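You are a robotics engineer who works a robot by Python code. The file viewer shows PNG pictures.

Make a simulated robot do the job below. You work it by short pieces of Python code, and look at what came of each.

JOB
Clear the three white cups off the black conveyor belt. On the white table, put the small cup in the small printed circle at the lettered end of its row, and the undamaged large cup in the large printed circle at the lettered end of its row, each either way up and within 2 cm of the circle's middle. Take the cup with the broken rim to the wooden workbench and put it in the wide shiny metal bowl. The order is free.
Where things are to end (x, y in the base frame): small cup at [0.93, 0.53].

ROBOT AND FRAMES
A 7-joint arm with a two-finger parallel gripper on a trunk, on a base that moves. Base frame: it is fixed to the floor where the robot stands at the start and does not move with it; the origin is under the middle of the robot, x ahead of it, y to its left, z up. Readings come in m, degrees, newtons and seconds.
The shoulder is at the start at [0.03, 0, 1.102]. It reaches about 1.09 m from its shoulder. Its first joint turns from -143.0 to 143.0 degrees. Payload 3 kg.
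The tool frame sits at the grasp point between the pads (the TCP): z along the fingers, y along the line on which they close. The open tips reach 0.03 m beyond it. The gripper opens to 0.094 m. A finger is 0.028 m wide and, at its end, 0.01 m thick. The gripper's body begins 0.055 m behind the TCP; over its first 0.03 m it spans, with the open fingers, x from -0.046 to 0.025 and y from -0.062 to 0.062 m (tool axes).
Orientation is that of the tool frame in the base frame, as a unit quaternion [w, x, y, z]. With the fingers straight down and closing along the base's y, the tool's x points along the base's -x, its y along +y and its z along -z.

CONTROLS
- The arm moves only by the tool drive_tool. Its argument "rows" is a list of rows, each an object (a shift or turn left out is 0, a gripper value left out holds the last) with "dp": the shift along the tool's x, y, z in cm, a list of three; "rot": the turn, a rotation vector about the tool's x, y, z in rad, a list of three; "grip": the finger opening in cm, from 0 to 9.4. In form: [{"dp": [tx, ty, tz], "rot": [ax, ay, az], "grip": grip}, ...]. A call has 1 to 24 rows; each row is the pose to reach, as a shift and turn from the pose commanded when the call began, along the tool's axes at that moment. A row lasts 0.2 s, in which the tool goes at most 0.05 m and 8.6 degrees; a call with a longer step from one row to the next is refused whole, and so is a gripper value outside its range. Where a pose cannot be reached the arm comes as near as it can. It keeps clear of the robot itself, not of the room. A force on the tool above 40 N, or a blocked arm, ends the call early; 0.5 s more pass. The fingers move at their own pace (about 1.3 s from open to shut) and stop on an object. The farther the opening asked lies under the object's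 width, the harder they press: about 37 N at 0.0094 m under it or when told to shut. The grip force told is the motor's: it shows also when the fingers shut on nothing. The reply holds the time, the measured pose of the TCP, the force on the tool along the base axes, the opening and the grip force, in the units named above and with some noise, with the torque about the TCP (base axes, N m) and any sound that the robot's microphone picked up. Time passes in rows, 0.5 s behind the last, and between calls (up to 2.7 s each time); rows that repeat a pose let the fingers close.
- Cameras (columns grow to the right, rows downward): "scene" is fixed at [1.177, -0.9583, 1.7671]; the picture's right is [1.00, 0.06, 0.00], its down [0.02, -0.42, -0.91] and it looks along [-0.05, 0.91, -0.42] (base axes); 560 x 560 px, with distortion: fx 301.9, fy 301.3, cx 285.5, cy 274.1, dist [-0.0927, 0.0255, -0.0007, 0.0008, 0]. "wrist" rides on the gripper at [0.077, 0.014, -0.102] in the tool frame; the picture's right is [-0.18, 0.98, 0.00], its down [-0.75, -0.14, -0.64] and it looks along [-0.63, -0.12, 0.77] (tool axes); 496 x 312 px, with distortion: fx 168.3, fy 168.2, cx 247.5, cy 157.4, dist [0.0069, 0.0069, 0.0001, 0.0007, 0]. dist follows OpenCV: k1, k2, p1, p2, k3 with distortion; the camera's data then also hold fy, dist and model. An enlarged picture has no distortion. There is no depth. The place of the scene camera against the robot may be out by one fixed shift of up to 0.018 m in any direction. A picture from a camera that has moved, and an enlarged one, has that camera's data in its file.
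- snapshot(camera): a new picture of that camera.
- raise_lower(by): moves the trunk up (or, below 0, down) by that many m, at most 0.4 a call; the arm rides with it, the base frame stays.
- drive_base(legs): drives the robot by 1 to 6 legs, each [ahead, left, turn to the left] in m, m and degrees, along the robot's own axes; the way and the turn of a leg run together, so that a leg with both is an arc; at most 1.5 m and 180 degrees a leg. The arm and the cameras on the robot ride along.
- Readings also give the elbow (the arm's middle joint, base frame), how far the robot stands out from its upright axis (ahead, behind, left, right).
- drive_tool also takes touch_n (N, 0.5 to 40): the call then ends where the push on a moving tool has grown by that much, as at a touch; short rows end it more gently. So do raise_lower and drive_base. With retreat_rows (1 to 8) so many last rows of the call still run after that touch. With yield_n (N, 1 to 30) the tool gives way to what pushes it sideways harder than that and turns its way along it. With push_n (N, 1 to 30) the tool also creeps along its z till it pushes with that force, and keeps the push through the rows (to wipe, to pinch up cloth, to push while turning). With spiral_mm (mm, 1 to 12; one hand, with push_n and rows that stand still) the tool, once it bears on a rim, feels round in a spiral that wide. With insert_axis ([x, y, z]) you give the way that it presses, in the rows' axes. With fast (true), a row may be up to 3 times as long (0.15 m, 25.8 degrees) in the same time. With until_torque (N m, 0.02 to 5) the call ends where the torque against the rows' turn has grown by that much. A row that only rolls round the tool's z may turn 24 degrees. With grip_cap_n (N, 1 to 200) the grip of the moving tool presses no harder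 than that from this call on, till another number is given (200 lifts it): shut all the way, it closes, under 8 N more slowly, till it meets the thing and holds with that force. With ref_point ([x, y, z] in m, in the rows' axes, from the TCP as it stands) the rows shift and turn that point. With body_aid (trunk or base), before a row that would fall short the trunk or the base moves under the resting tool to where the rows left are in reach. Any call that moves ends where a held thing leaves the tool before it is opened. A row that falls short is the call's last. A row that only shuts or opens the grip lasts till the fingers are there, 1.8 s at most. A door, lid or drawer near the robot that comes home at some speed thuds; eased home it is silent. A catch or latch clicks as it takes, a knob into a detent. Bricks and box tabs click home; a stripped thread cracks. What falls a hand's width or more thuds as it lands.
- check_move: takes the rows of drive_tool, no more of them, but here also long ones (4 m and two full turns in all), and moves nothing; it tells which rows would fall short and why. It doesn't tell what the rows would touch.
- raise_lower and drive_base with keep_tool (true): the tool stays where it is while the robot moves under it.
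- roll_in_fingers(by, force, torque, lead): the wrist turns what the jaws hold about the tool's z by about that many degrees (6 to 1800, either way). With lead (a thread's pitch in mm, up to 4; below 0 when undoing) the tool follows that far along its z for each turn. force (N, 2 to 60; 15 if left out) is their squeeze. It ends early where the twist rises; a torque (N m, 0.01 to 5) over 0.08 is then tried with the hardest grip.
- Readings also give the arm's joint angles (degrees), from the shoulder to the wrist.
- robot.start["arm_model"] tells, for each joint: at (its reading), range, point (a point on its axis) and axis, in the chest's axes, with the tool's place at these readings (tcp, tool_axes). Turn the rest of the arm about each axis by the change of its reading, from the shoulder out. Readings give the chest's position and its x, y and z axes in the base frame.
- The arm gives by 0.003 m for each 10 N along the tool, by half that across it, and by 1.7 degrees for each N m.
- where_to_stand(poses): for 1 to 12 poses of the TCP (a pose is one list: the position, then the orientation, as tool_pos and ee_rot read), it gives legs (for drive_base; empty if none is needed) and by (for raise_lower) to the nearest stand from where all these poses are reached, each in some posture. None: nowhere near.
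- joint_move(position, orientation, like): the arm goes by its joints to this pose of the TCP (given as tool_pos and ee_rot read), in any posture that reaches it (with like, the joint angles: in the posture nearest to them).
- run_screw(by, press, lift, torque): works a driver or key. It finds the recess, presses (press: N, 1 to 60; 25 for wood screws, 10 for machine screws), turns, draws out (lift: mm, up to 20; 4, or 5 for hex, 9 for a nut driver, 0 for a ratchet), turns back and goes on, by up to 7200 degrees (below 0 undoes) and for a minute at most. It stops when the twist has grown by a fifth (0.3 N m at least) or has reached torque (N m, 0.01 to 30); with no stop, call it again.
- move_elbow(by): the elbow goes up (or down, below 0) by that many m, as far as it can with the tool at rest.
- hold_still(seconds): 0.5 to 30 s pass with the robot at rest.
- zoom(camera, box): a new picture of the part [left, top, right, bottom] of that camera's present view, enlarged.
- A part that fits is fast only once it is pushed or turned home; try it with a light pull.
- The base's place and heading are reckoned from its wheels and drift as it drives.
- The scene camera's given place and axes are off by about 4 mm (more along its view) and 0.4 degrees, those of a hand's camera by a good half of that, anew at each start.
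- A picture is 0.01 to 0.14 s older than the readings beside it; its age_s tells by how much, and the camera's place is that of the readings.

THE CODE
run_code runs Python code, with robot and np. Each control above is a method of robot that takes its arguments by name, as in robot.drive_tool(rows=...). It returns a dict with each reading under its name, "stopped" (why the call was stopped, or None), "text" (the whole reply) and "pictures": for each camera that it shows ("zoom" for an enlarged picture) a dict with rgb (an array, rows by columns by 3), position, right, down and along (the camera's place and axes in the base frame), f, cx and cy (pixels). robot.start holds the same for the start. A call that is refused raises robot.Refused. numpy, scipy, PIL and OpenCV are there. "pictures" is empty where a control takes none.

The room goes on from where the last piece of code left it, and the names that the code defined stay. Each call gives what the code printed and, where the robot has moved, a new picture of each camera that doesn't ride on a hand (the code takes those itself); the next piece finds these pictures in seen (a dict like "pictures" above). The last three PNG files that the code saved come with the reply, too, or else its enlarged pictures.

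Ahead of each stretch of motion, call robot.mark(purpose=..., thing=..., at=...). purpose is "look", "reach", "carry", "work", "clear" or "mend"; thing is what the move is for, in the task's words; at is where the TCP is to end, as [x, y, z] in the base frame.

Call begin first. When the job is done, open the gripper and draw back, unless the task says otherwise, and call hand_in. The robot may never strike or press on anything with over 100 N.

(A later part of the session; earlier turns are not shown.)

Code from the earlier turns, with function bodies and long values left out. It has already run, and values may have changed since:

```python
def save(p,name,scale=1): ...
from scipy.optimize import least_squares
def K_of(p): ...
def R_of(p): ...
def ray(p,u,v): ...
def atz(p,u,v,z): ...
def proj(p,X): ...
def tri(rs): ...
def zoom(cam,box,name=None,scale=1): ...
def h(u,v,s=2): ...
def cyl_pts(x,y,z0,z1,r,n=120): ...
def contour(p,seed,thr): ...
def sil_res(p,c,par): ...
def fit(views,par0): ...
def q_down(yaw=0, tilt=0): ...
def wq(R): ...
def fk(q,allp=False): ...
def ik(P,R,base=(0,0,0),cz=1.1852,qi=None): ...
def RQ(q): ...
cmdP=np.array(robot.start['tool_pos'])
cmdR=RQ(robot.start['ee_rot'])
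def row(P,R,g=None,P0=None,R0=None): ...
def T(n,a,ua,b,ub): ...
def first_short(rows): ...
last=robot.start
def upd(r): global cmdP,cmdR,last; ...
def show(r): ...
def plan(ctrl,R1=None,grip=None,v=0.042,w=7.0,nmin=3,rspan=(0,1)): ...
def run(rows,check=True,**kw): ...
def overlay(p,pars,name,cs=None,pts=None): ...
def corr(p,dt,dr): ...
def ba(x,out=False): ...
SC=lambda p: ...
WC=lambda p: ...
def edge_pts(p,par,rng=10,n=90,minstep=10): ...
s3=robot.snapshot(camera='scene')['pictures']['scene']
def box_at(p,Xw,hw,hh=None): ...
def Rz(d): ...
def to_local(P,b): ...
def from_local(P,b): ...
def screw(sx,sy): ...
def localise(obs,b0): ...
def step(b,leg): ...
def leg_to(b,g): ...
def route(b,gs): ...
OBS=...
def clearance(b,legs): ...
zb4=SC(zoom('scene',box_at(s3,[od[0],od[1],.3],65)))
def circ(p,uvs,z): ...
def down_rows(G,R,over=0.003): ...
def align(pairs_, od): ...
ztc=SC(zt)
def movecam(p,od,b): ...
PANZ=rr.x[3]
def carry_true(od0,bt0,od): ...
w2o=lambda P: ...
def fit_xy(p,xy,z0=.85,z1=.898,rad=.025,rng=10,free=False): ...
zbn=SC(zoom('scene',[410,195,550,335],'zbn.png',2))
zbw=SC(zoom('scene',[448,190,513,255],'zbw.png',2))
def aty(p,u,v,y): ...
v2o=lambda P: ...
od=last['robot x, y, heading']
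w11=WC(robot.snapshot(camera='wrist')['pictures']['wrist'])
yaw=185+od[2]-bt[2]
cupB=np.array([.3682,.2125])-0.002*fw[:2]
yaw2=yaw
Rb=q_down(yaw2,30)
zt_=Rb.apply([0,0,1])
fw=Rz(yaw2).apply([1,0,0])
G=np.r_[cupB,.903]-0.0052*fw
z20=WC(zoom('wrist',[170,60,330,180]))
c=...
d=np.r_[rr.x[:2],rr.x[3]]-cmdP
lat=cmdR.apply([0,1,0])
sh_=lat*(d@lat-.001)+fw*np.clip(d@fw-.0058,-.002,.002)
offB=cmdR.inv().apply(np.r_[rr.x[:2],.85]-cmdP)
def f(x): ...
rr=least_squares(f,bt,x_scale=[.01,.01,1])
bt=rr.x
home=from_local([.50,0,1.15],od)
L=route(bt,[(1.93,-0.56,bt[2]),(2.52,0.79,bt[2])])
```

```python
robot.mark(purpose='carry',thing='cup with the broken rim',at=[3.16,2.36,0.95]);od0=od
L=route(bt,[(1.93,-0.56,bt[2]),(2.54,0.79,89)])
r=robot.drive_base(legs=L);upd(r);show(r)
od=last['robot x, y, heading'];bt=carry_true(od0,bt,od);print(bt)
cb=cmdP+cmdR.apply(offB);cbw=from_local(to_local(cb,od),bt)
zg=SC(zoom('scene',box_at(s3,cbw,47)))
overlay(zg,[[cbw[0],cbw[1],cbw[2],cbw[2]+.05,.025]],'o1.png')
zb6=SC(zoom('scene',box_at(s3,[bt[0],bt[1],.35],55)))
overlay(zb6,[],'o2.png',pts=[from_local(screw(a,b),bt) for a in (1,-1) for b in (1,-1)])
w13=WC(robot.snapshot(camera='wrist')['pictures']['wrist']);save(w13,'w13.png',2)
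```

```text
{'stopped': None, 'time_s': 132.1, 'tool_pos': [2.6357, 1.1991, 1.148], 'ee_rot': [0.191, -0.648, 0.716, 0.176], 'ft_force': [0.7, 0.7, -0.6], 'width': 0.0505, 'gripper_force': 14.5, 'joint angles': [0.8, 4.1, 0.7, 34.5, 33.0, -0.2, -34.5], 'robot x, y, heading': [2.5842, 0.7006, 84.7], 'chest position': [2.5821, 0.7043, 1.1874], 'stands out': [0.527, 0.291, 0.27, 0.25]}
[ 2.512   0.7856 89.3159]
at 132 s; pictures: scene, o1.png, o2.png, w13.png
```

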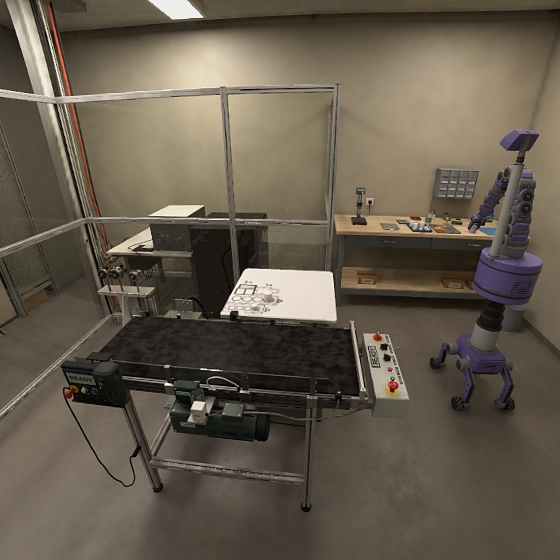

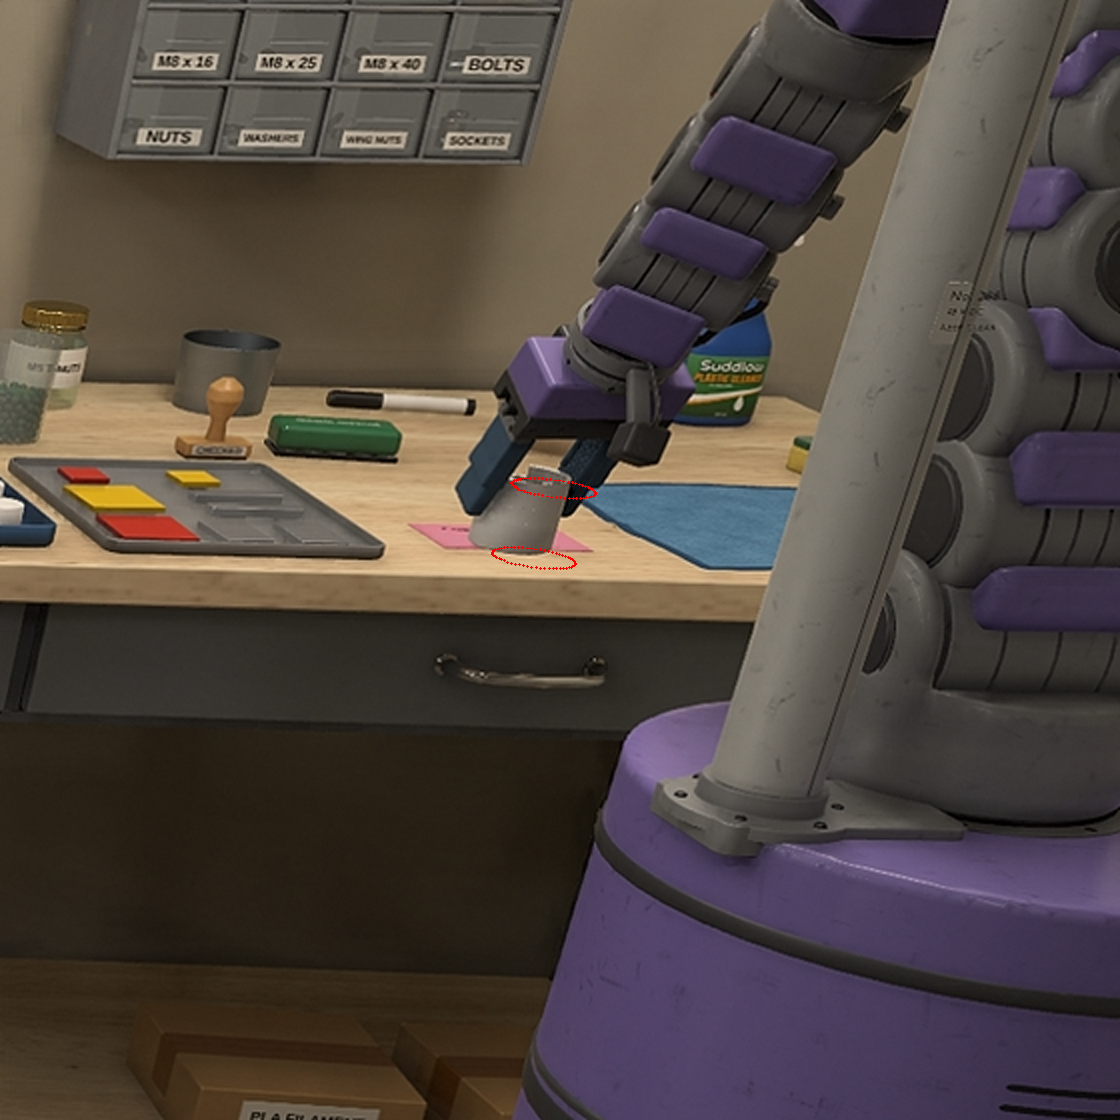

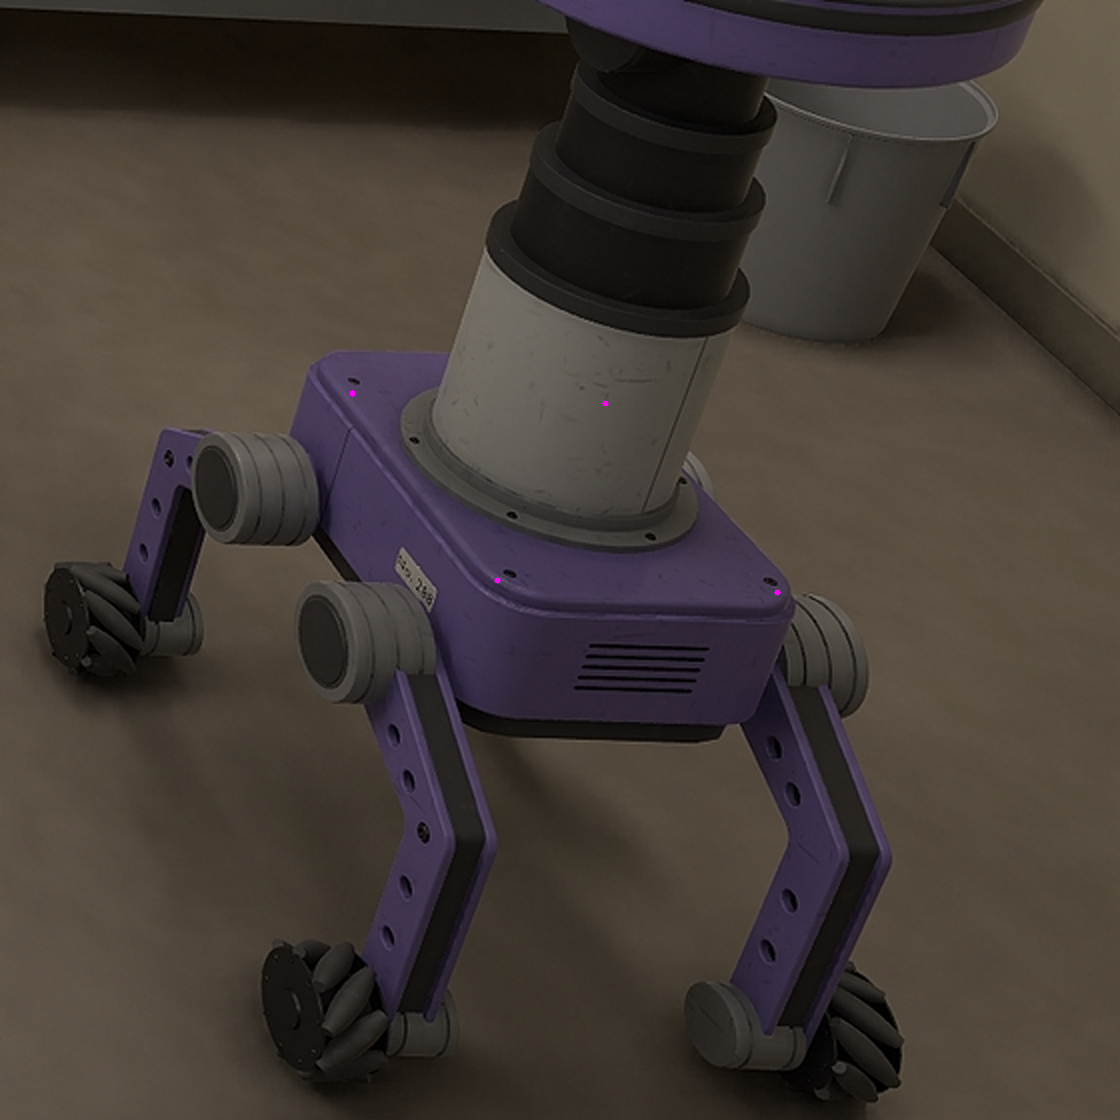

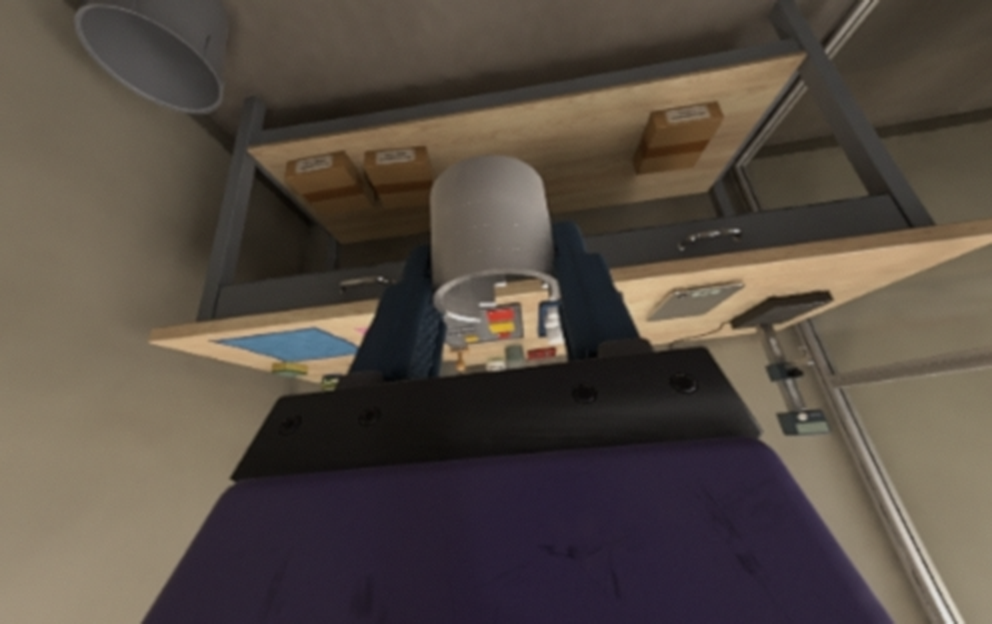

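```python
bt=localise([(zb6,(354,382),screw(1,1)),(zb6,(510,573),screw(-1,1)),(zb6,(770,581),screw(-1,-1)),(zg,(511,543),to_local(cb,od))],bt)
z23=WC(zoom('wrist',[20,0,180,100],'z23.png',2))
z24=WC(zoom('wrist',[65,125,205,205],'z24.png',2))
z25=WC(zoom('wrist',[330,0,450,70],'z25.png',2))
for t in [30]:
    for yw in [60,70,80]:
        print(robot.where_to_stand(poses=[[float(x) for x in w2o([3.16,2.36,.955])]+wq(q_down(yw+od[2]-bt[2],t))])['text'])
```

```text
true base [ 2.5197  0.7995 91.1032] res mrad [-1.   1.1 -1.8 -0.8  2.8 -1.5 -0.1  2.7]
legs: [[0.75, -0.45, 0.0]]
by: 0.0
legs: [[0.75, -0.45, 0.0]]
by: 0.0
legs: [[0.75, -0.45, 0.0]]
by: 0.0
at 132 s; pictures: scene, z23.png, z24.png, z25.png
```

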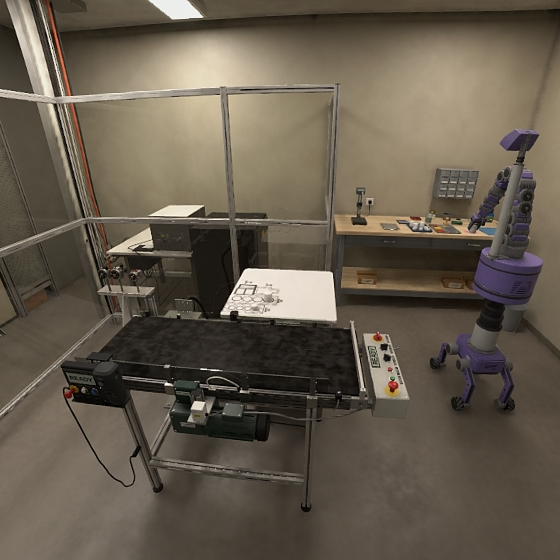

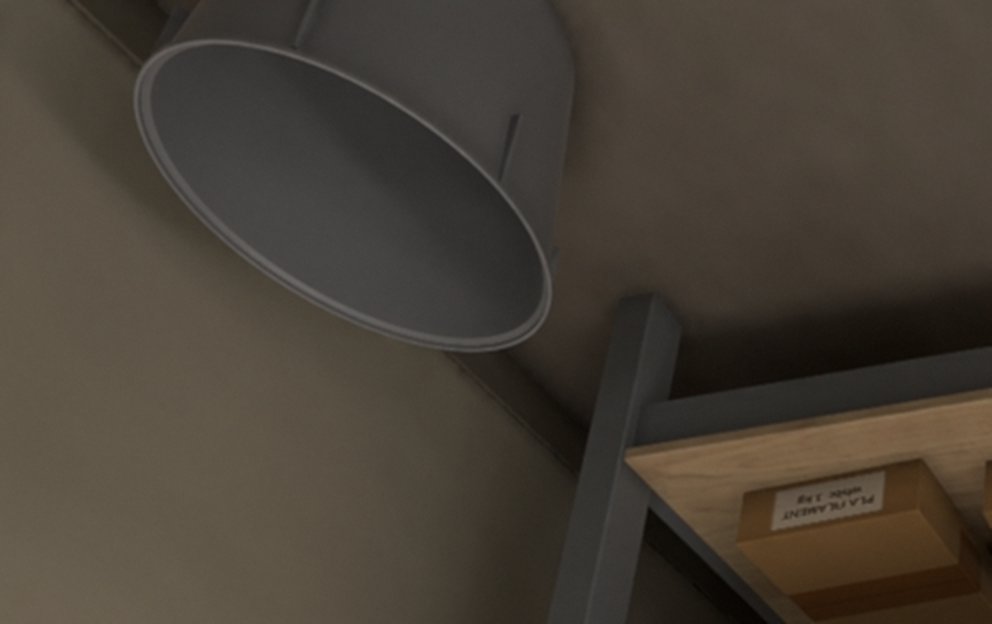

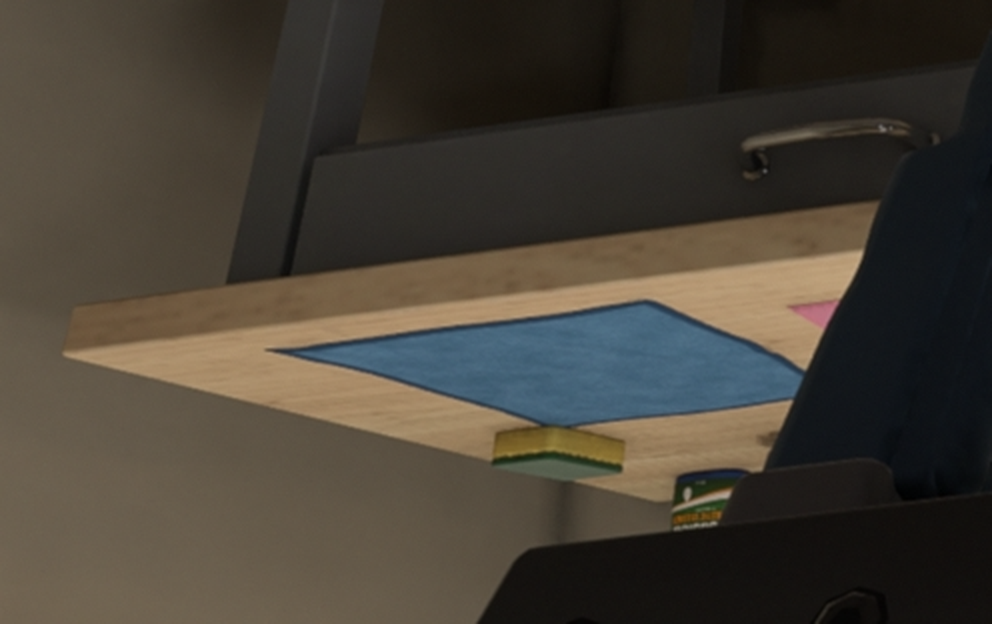

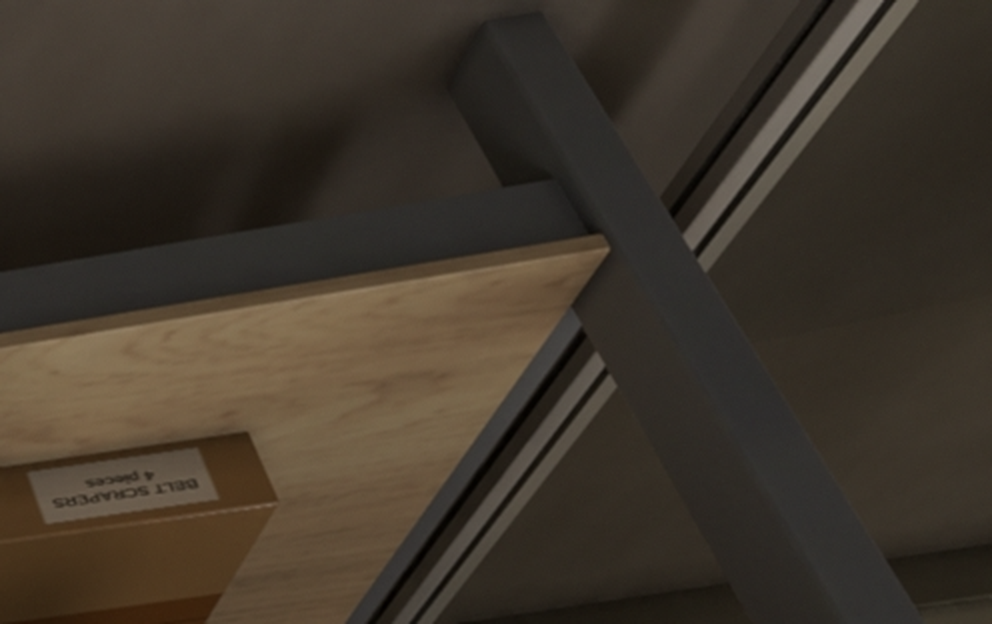

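```python
M=lambda p: movecam(p,od,bt)
fR=atz(M(z23),*h(653,293),0);fL_=atz(M(z25),*h(488,20),0);print('feet',fR,fL_,np.degrees(np.arctan2(*(fR-fL_)[[1,0]])))
T('top corner',M(z24),(64,355),zbn,(951,354));T('cloth R',M(z24),(268,350),zbn,(839,342));T('cloth L',M(z24),(647,300),zbn,(607,336));T('shelf',M(z23),(626,460),zbn,(693,775))
for z in [.28,.3,.32]: print('bin',z,circ(M(z23),[(135,100),(210,40),(400,105),(552,295),(470,352),(250,262)],z),circ(zbn,[(699,830),(760,811),(860,836),(923,888),(870,907),(770,884)],z))
for z in [.88,.89,.9]: print(z,atz(M(z24),*h(64,355),z),atz(M(w13),*h(900,242),z))
print(step(bt,[.75,-.45,0]))
```

```text
feet [3.3415 1.9161 0.    ] [1.6206 1.9752 0.    ] -1.9659076124814017
top corner [3.4578 1.8837 0.8915] 0.0036
cloth R [3.3468 1.9301 0.8906] 0.0046
cloth L [3.0043 1.8664 0.9162] 0.0037
shelf [3.3404 1.9173 0.2468] 0.0068
bin 0.28 [3.3102 1.6454 0.1188] [3.3185 1.6344 0.1211]
bin 0.3 [3.2926 1.6354 0.1162] [3.2899 1.5997 0.1195]
bin 0.32 [3.275  1.6253 0.1136] [3.2613 1.565  0.1179]
0.88 [3.4817 1.9014 0.88  ] [1.716  1.9284 0.88  ]
0.89 [3.451  1.8789 0.89  ] [1.7405 1.905  0.89  ]
0.9 [3.4203 1.8565 0.9   ] [1.7651 1.8817 0.9   ]
[ 2.9552  1.558  91.1032]
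at 132 s; pictures: none, as the robot has not moved
```

```python
robot.mark(purpose='carry',thing='cup with the broken rim',at=[3.165,2.38,0.945]);od0=od
L=route(bt,[(2.875,1.59,89)]);print(L)
r=robot.drive_base(legs=L);upd(r);show(r)
od=last['robot x, y, heading'];bt=carry_true(od0,bt,od);print(bt)
w14=WC(robot.snapshot(camera='wrist')['pictures']['wrist']);save(w14,'w14.png',2)
bw=w2o([3.165,2.38,.93]);print(bw)
z26=WC(zoom('wrist',box_at(w14,bw,70,44),'z26.png',2))
zs26=SC(zoom('scene',[420,130,560,350],'zs26.png',2))
```

```text
[[0.79, -0.356, -2.1]]
{'stopped': None, 'time_s': 136.6, 'tool_pos': [3.0973, 1.9535, 1.1487], 'ee_rot': [0.195, -0.633, 0.729, 0.172], 'ft_force': [0.3, -0.6, -0.5], 'width': 0.0505, 'gripper_force': 13.4, 'joint angles': [0.8, 4.1, 0.7, 34.5, 33.0, -0.2, -34.5], 'robot x, y, heading': [3.0244, 1.4621, 82.0], 'chest position': [3.0242, 1.4614, 1.1861], 'stands out': [0.528, 0.283, 0.267, 0.268]}
[ 2.8722  1.6053 88.4032]
[3.4017 2.1993 0.93  ]
at 137 s; pictures: scene, w14.png, z26.png, zs26.png
```

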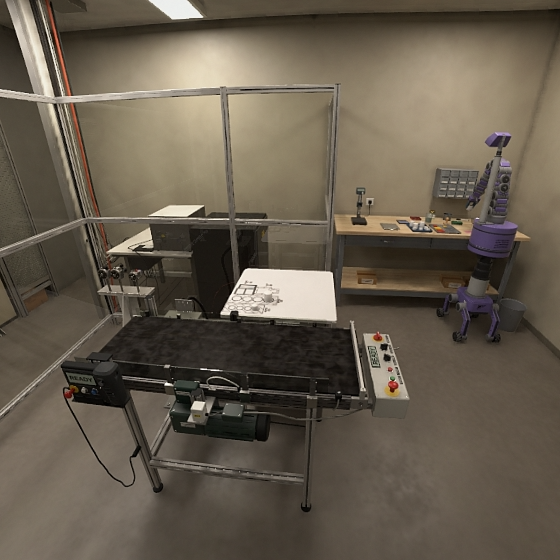

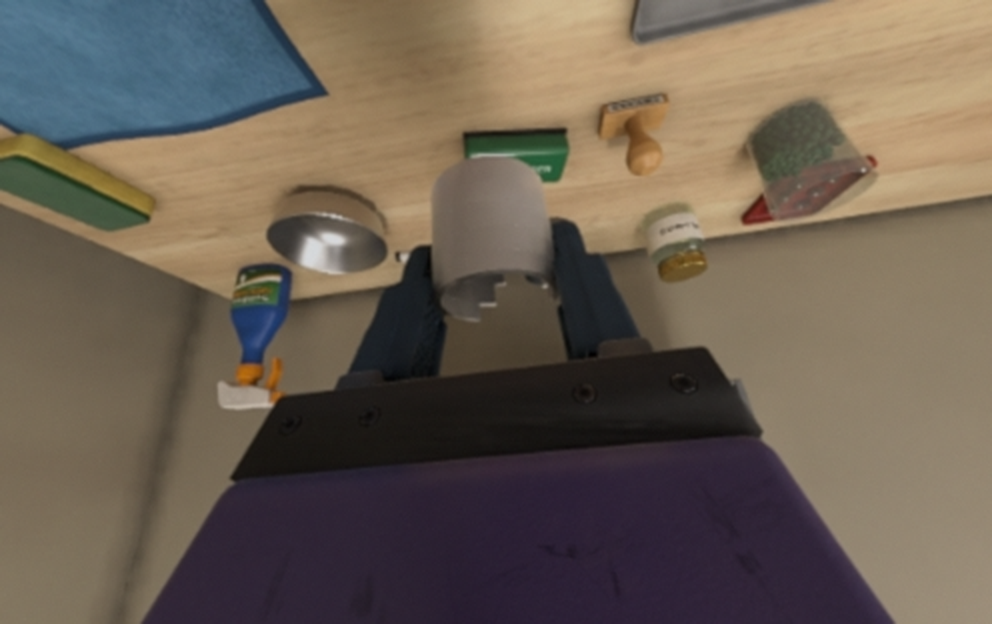

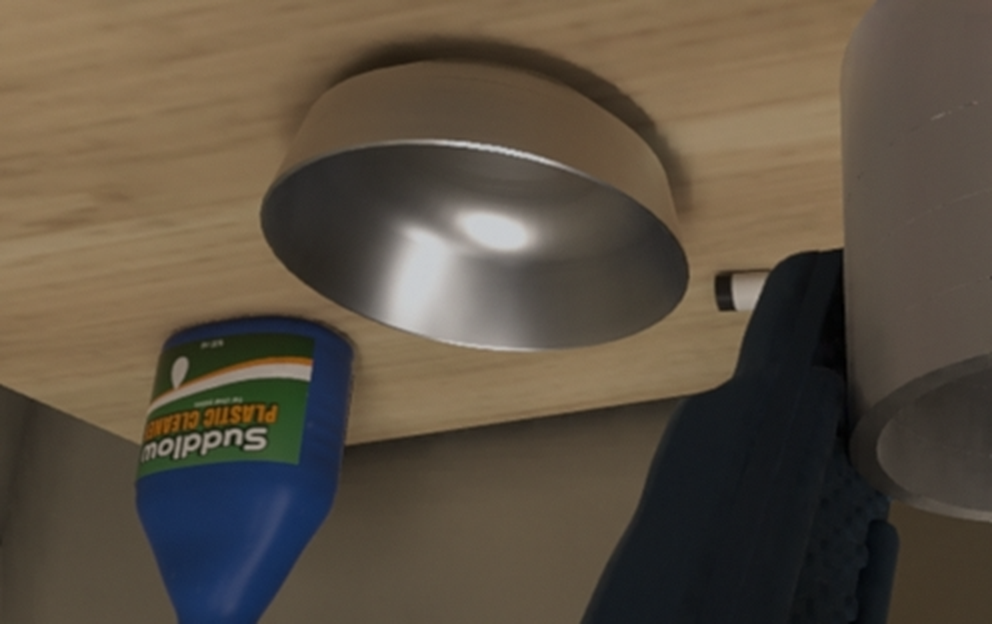

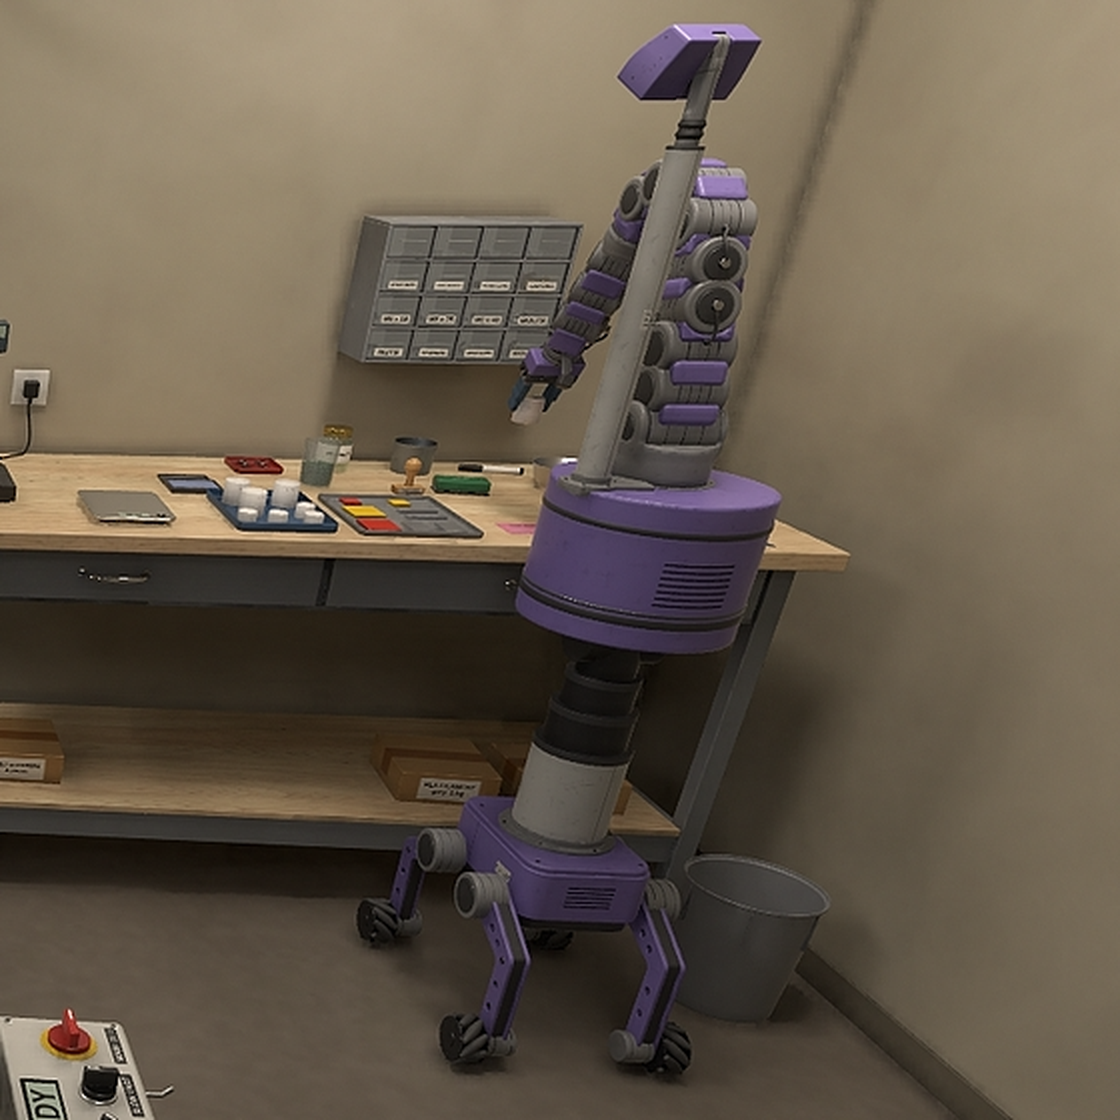

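```python
rim26=[(261,215),(285,173),(350,147),(430,140),(530,155),(620,192),(689,272),(660,320),(600,343),(520,351),(420,335),(320,293)]
for z in [.935,.945,.955]: 
    c_=circ(z26,rim26,z);print(z,c_,np.linalg.norm(c_[:2]-od[:2]),from_local(to_local(np.r_[c_[:2],z],od),bt))
# bowl height/size from the scene view
b0=atz(zbw,*h(486,585),.89);print(b0,aty(zbw,*h(499,516),b0[1]))
print('bottle',atz(z26,*h(255,345),.89))
bc=circ(z26,rim26,.943)[:2]
sh=from_local([.03,0,0],od)
yaw=np.degrees(np.arctan2(bc[1]-sh[1],bc[0]-sh[0]));Rp=q_down(yaw,29.6);fw=Rz(yaw).apply([1,0,0])
Gp=np.r_[bc,.894]-Rp.apply(offB);print(yaw,Gp)
pre=Gp+[0,0,.09]-0.01*fw
rows=plan([pre-0.04*fw+[0,0,.11],pre],Rp)
print(len(rows),robot.check_move(rows=rows+[row(Gp+fw*k*.01,Rp) for k in range(6)])['text'])
```

```text
0.935 [3.371  2.1595 0.0724] 0.7787881457220731 [3.1389 2.337  0.935 ]
0.945 [3.3595 2.1474 0.0697] 0.7627898532968244 [3.1288 2.3237 0.945 ]
0.955 [3.3479 2.1352 0.0669] 0.7468252703180916 [3.1186 2.3103 0.955 ]
[3.1777 2.3904 0.89  ] [3.1732 2.3904 0.9399]
bottle [3.5719 2.2278 0.89  ]
63.14181331400248 [3.3603 2.1447 0.9459]
13 every row is in reach
at 137 s; pictures: scene
```

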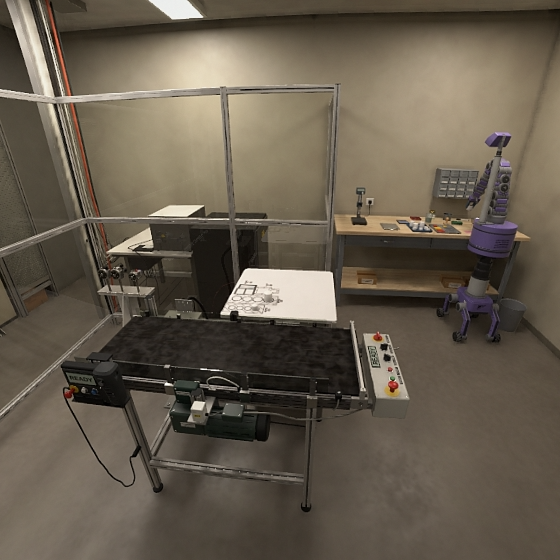

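```python
robot.mark(purpose='carry',thing='cup with the broken rim',at=[float(x) for x in Gp])
r=run(rows)
w15=WC(robot.snapshot(camera='wrist')['pictures']['wrist']);save(w15,'w15.png',2)
z27=WC(zoom('wrist',[130,0,370,150],'z27.png',2))
```

```text
{'stopped': None, 'time_s': 140.4, 'tool_pos': [3.3537, 2.1364, 1.0355], 'ee_rot': [0.219, -0.507, 0.823, 0.134], 'ft_force': [0.5, -0.7, -0.3], 'width': 0.0505, 'gripper_force': 14.2, 'joint angles': [37.2, 19.5, -15.9, 16.4, 23.2, 7.9, -5.4], 'robot x, y, heading': [3.0241, 1.4617, 82.0], 'chest position': [3.0241, 1.4616, 1.1861], 'stands out': [0.754, 0.283, 0.267, 0.277]}
at 140 s; pictures: scene, w15.png, z27.png
```

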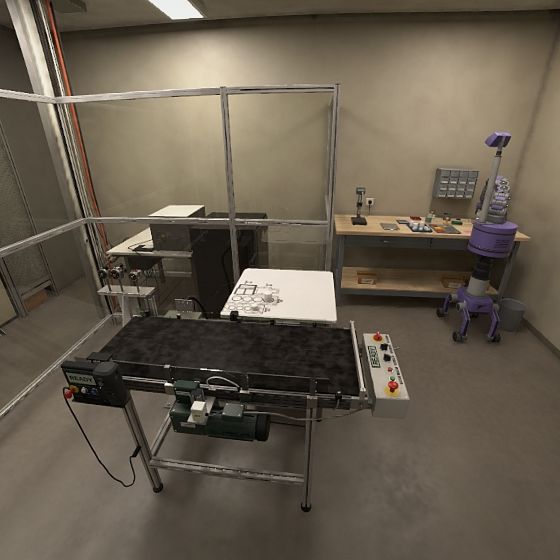

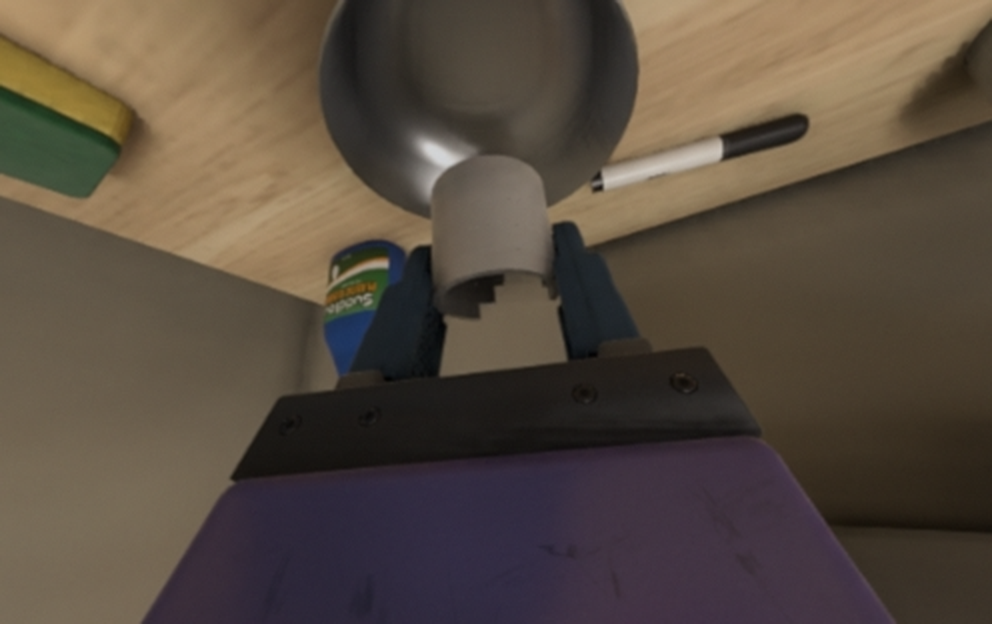

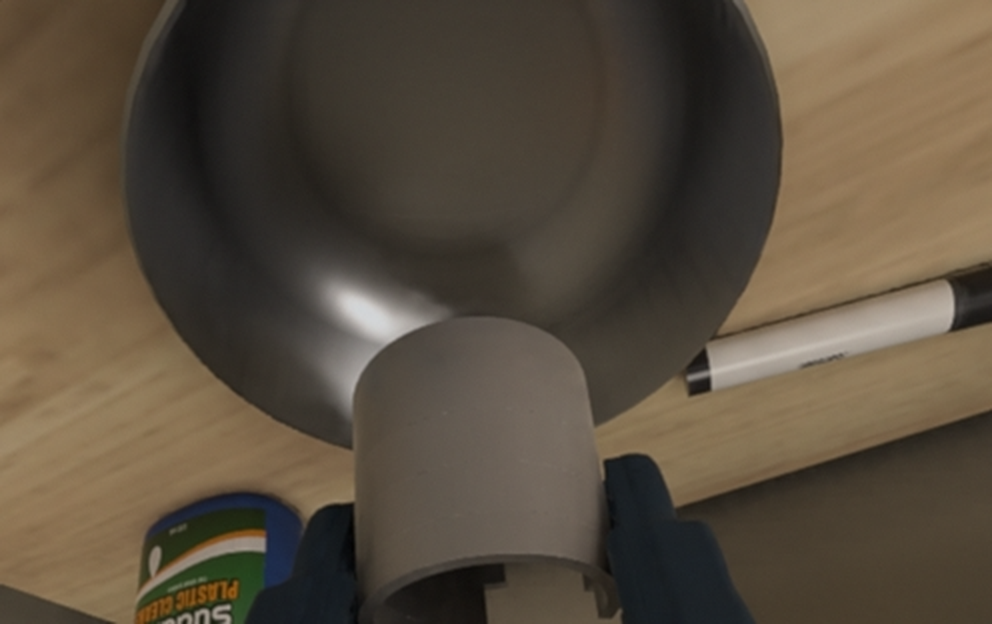

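```python
rim27=[(175,10),(138,80),(126,170),(150,265),(215,372),(300,430),(345,448),(600,425),(680,372),(760,243),(782,150),(762,55)]
def f(q):
    res=[]
    for p,us,s in [(z26,rim26,.002),(z27,rim27,.001)]:
        res+= [(np.linalg.norm(atz(p,*h(*u),q[2])[:2]-q[:2])-q[3])/s for u in us]
    return res
rr=least_squares(f,np.r_[bc,.943,.07],x_scale=.01);print(rr.x,np.round(rr.fun,1));BW=rr.x
T('pen',z26,(735,310),z27,(712,391));T('label',z26,(315,340),z27,(265,510))
for z in [.885,.895,.905]: print(z,circ(z27,[(290,90),(325,190),(445,252),(560,195),(605,90)],z))
```

```text
[3.3513 2.1388 0.9523 0.0683] [-0.2 -0.2 -0.3 -0.  -0.  -0.2 -0.  -0.5 -0.9 -0.1 -0.5 -0.5  0.   0.5
  0.3 -1.   0.3  0.3  0.7  0.   0.6 -0.7  0.7  0.1]
pen [3.3279 2.2628 0.9151] 0.0009
label [3.5144 2.2105 0.9098] 0.0007
0.885 [3.3543 2.1447 0.0418]
0.895 [3.3509 2.1394 0.0398]
0.905 [3.3476 2.1342 0.0377]
at 140 s; pictures: none, as the robot has not moved
```

```python
Gp=np.r_[BW[:2]-0.001*fw[:2],.904]-Rp.apply(offB);print(Gp)
H=cmdP[2]-Gp[2];hs=[];hh=H
while hh>-.008+1e-6:
    hh=max(-.008,hh-np.clip((hh-.002)*0.3,0.0014,0.010));hs.append(hh)
rows=[]
for hh in hs:
    a=np.clip((H-hh)/(H*0.6),0,1);a=a*(2-a)
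    rows.append(row(np.r_[cmdP[:2]+(Gp[:2]-cmdP[:2])*a,Gp[2]+hh],Rp))
print(len(rows))
robot.mark(purpose='carry',thing='cup with the broken rim',at=[float(x) for x in Gp])
r=run(rows,touch_n=3)
w16=WC(robot.snapshot(camera='wrist')['pictures']['wrist']);save(w16,'w16.png',2)
```

```text
[3.3493 2.1328 0.9559]
21
{'stopped': "stopped in row 17: the force on the tool changed by as much as was asked; the commanded pose now lies on the row's line, as far along as the tool got", 'time_s': 145.5, 'tool_pos': [3.3491, 2.1322, 0.9566], 'ee_rot': [0.215, -0.508, 0.823, 0.136], 'ft_force': [0.3, 0.7, 0.6], 'width': 0.0505, 'gripper_force': 13.9, 'joint angles': [37.4, 22.4, -16.2, 16.4, 18.8, 5.3, -2.0], 'robot x, y, heading': [3.0241, 1.4617, 82.0], 'chest position': [3.0241, 1.4616, 1.1861], 'stands out': [0.749, 0.283, 0.267, 0.273]}
at 145 s; pictures: scene, w16.png
```

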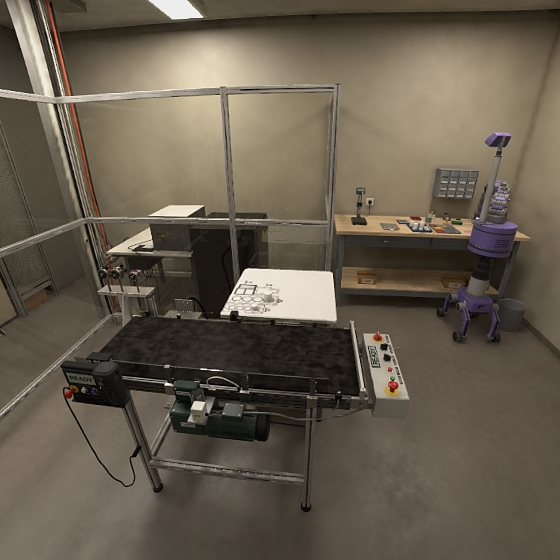

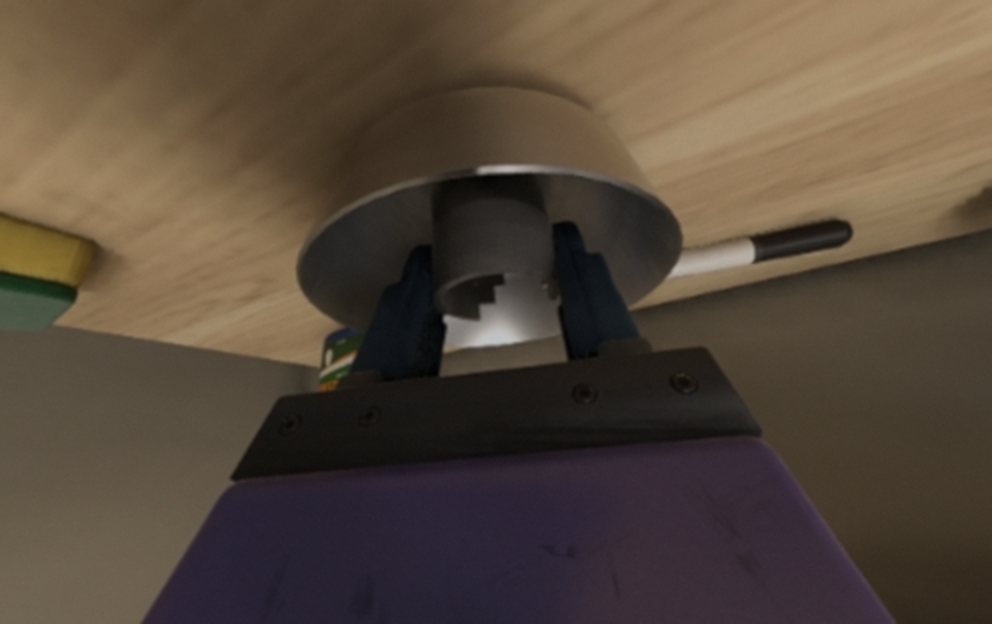

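```python
zt_=cmdR.apply([0,0,1])
end=cmdP-0.21*fw+[0,0,.19]
robot.mark(purpose='clear',thing='cup with the broken rim',at=[float(x) for x in end])
rows=plan([cmdP-0.15*zt_,end],cmdR,6.8)
for rw in rows:
    if rw['dp'][2]<-7: rw['grip']=9.4
r=run([{'grip':6.8}]+rows)
w17=WC(robot.snapshot(camera='wrist')['pictures']['wrist'])
z28=WC(zoom('wrist',box_at(w17,BW[:3],80,50),'z28.png',2))
zs28=SC(zoom('scene',[210,255,303,348],'zs28.png',2))
s9=robot.snapshot(camera='scene')['pictures']['scene'];save(s9,'s9.png',2)
```

```text
{'stopped': None, 'time_s': 148.4, 'tool_pos': [3.2526, 1.9468, 1.1481], 'ee_rot': [0.215, -0.507, 0.823, 0.136], 'ft_force': [0.0, -0.7, -0.9], 'width': 0.0939, 'gripper_force': 0.1, 'joint angles': [19.0, 6.1, -2.1, 31.8, 34.2, 1.9, -31.1], 'robot x, y, heading': [3.0241, 1.4616, 82.0], 'chest position': [3.0223, 1.4615, 1.1867], 'stands out': [0.56, 0.284, 0.267, 0.268]}
at 148 s; pictures: scene, z28.png, zs28.png, s9.png
```

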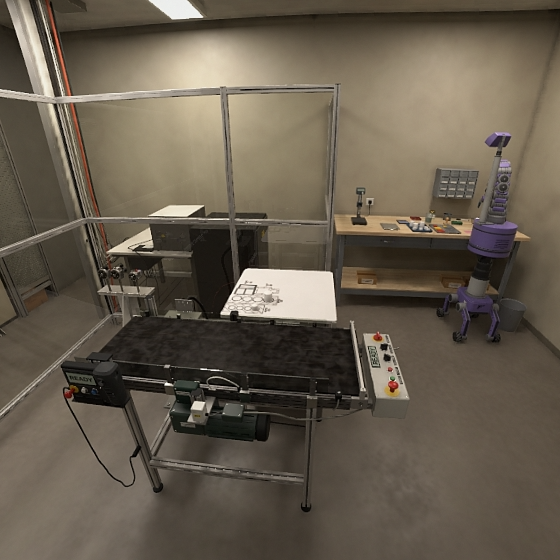

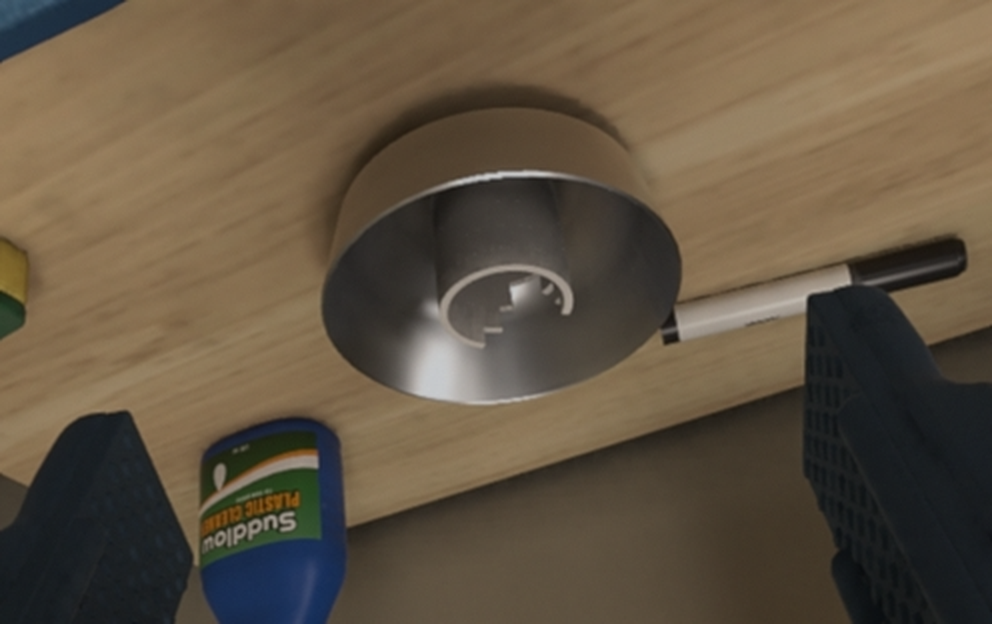

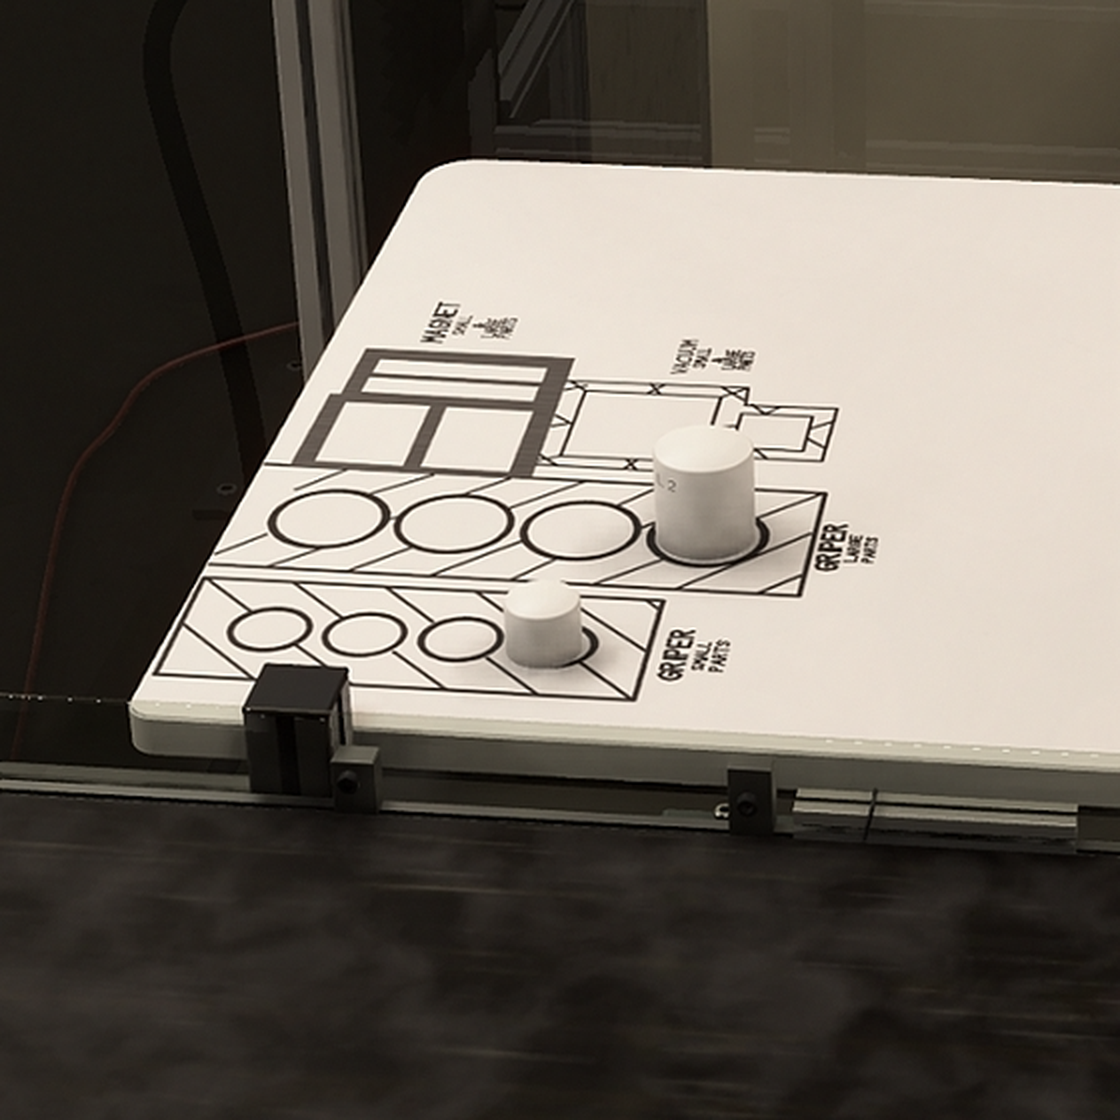

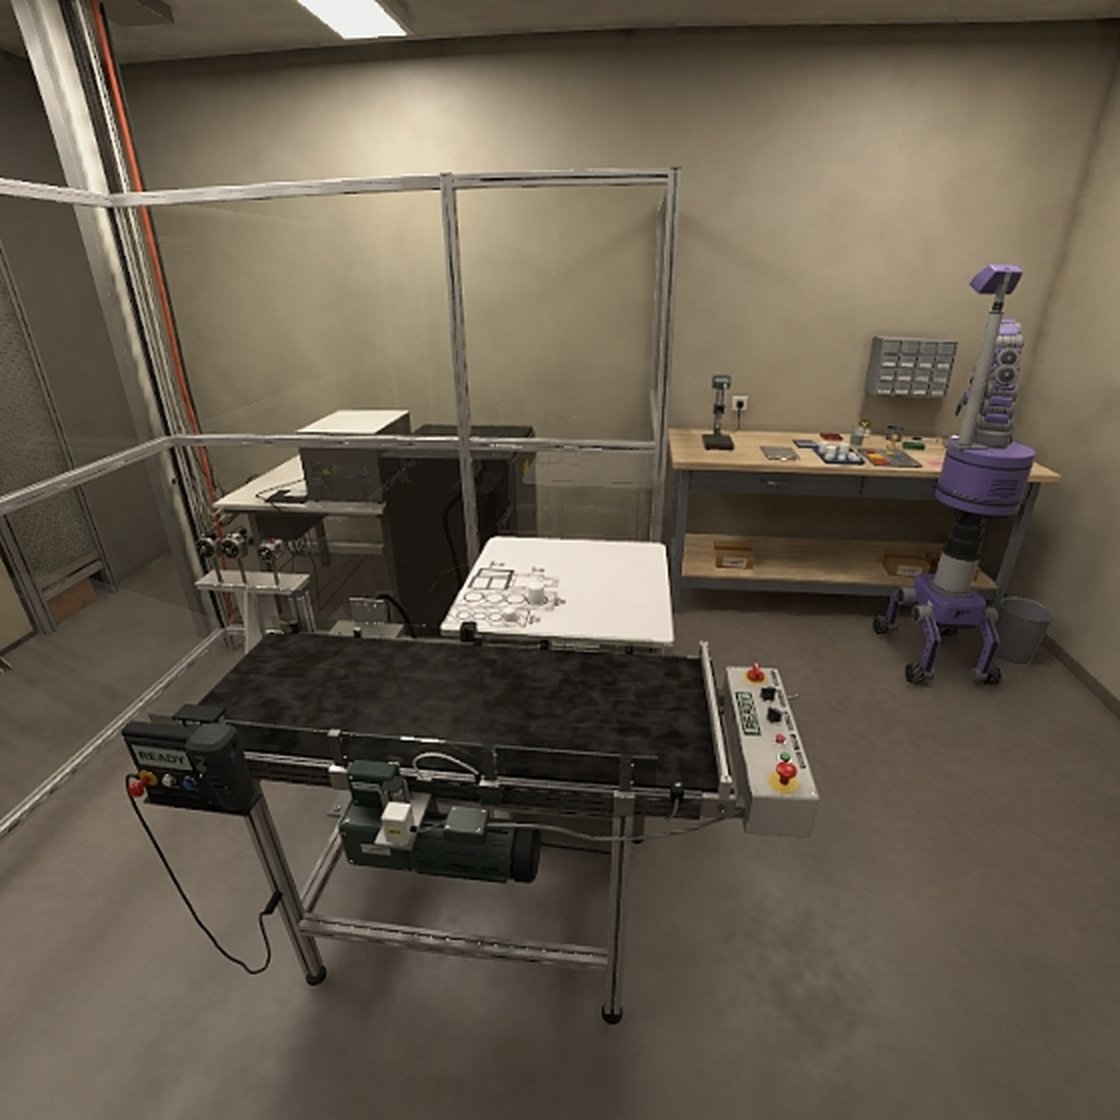

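```python
sC=atz(ztc,*h(554,645),.848);lC=atz(ztc,*h(706,537),.848)
sP=atz(zs28,*h(542,597),.848+.027);lP=atz(zs28,*h(703,448),.848+.05)
print('small',sP,np.linalg.norm((sP-sC)[:2]),np.linalg.norm(sP[:2]-[.93,.53]));print('large',lP,np.linalg.norm((lP-lC)[:2]))
print('bowl now',circ(z28,[(322,305),(370,222),(510,173),(640,200),(682,265),(620,357),(480,403),(370,378)],BW[2]),BW)
```

```text
small [0.9257 0.5307 0.875 ] 0.005548680506345938 0.004346262040319649
large [0.9926 0.6423 0.898 ] 0.0038378777253665606
bowl now [3.3486 2.1358 0.0671] [3.3513 2.1388 0.9523 0.0683]
at 148 s; pictures: none, as the robot has not moved
```

Request:
hand_in()

```text
Handed in.
```

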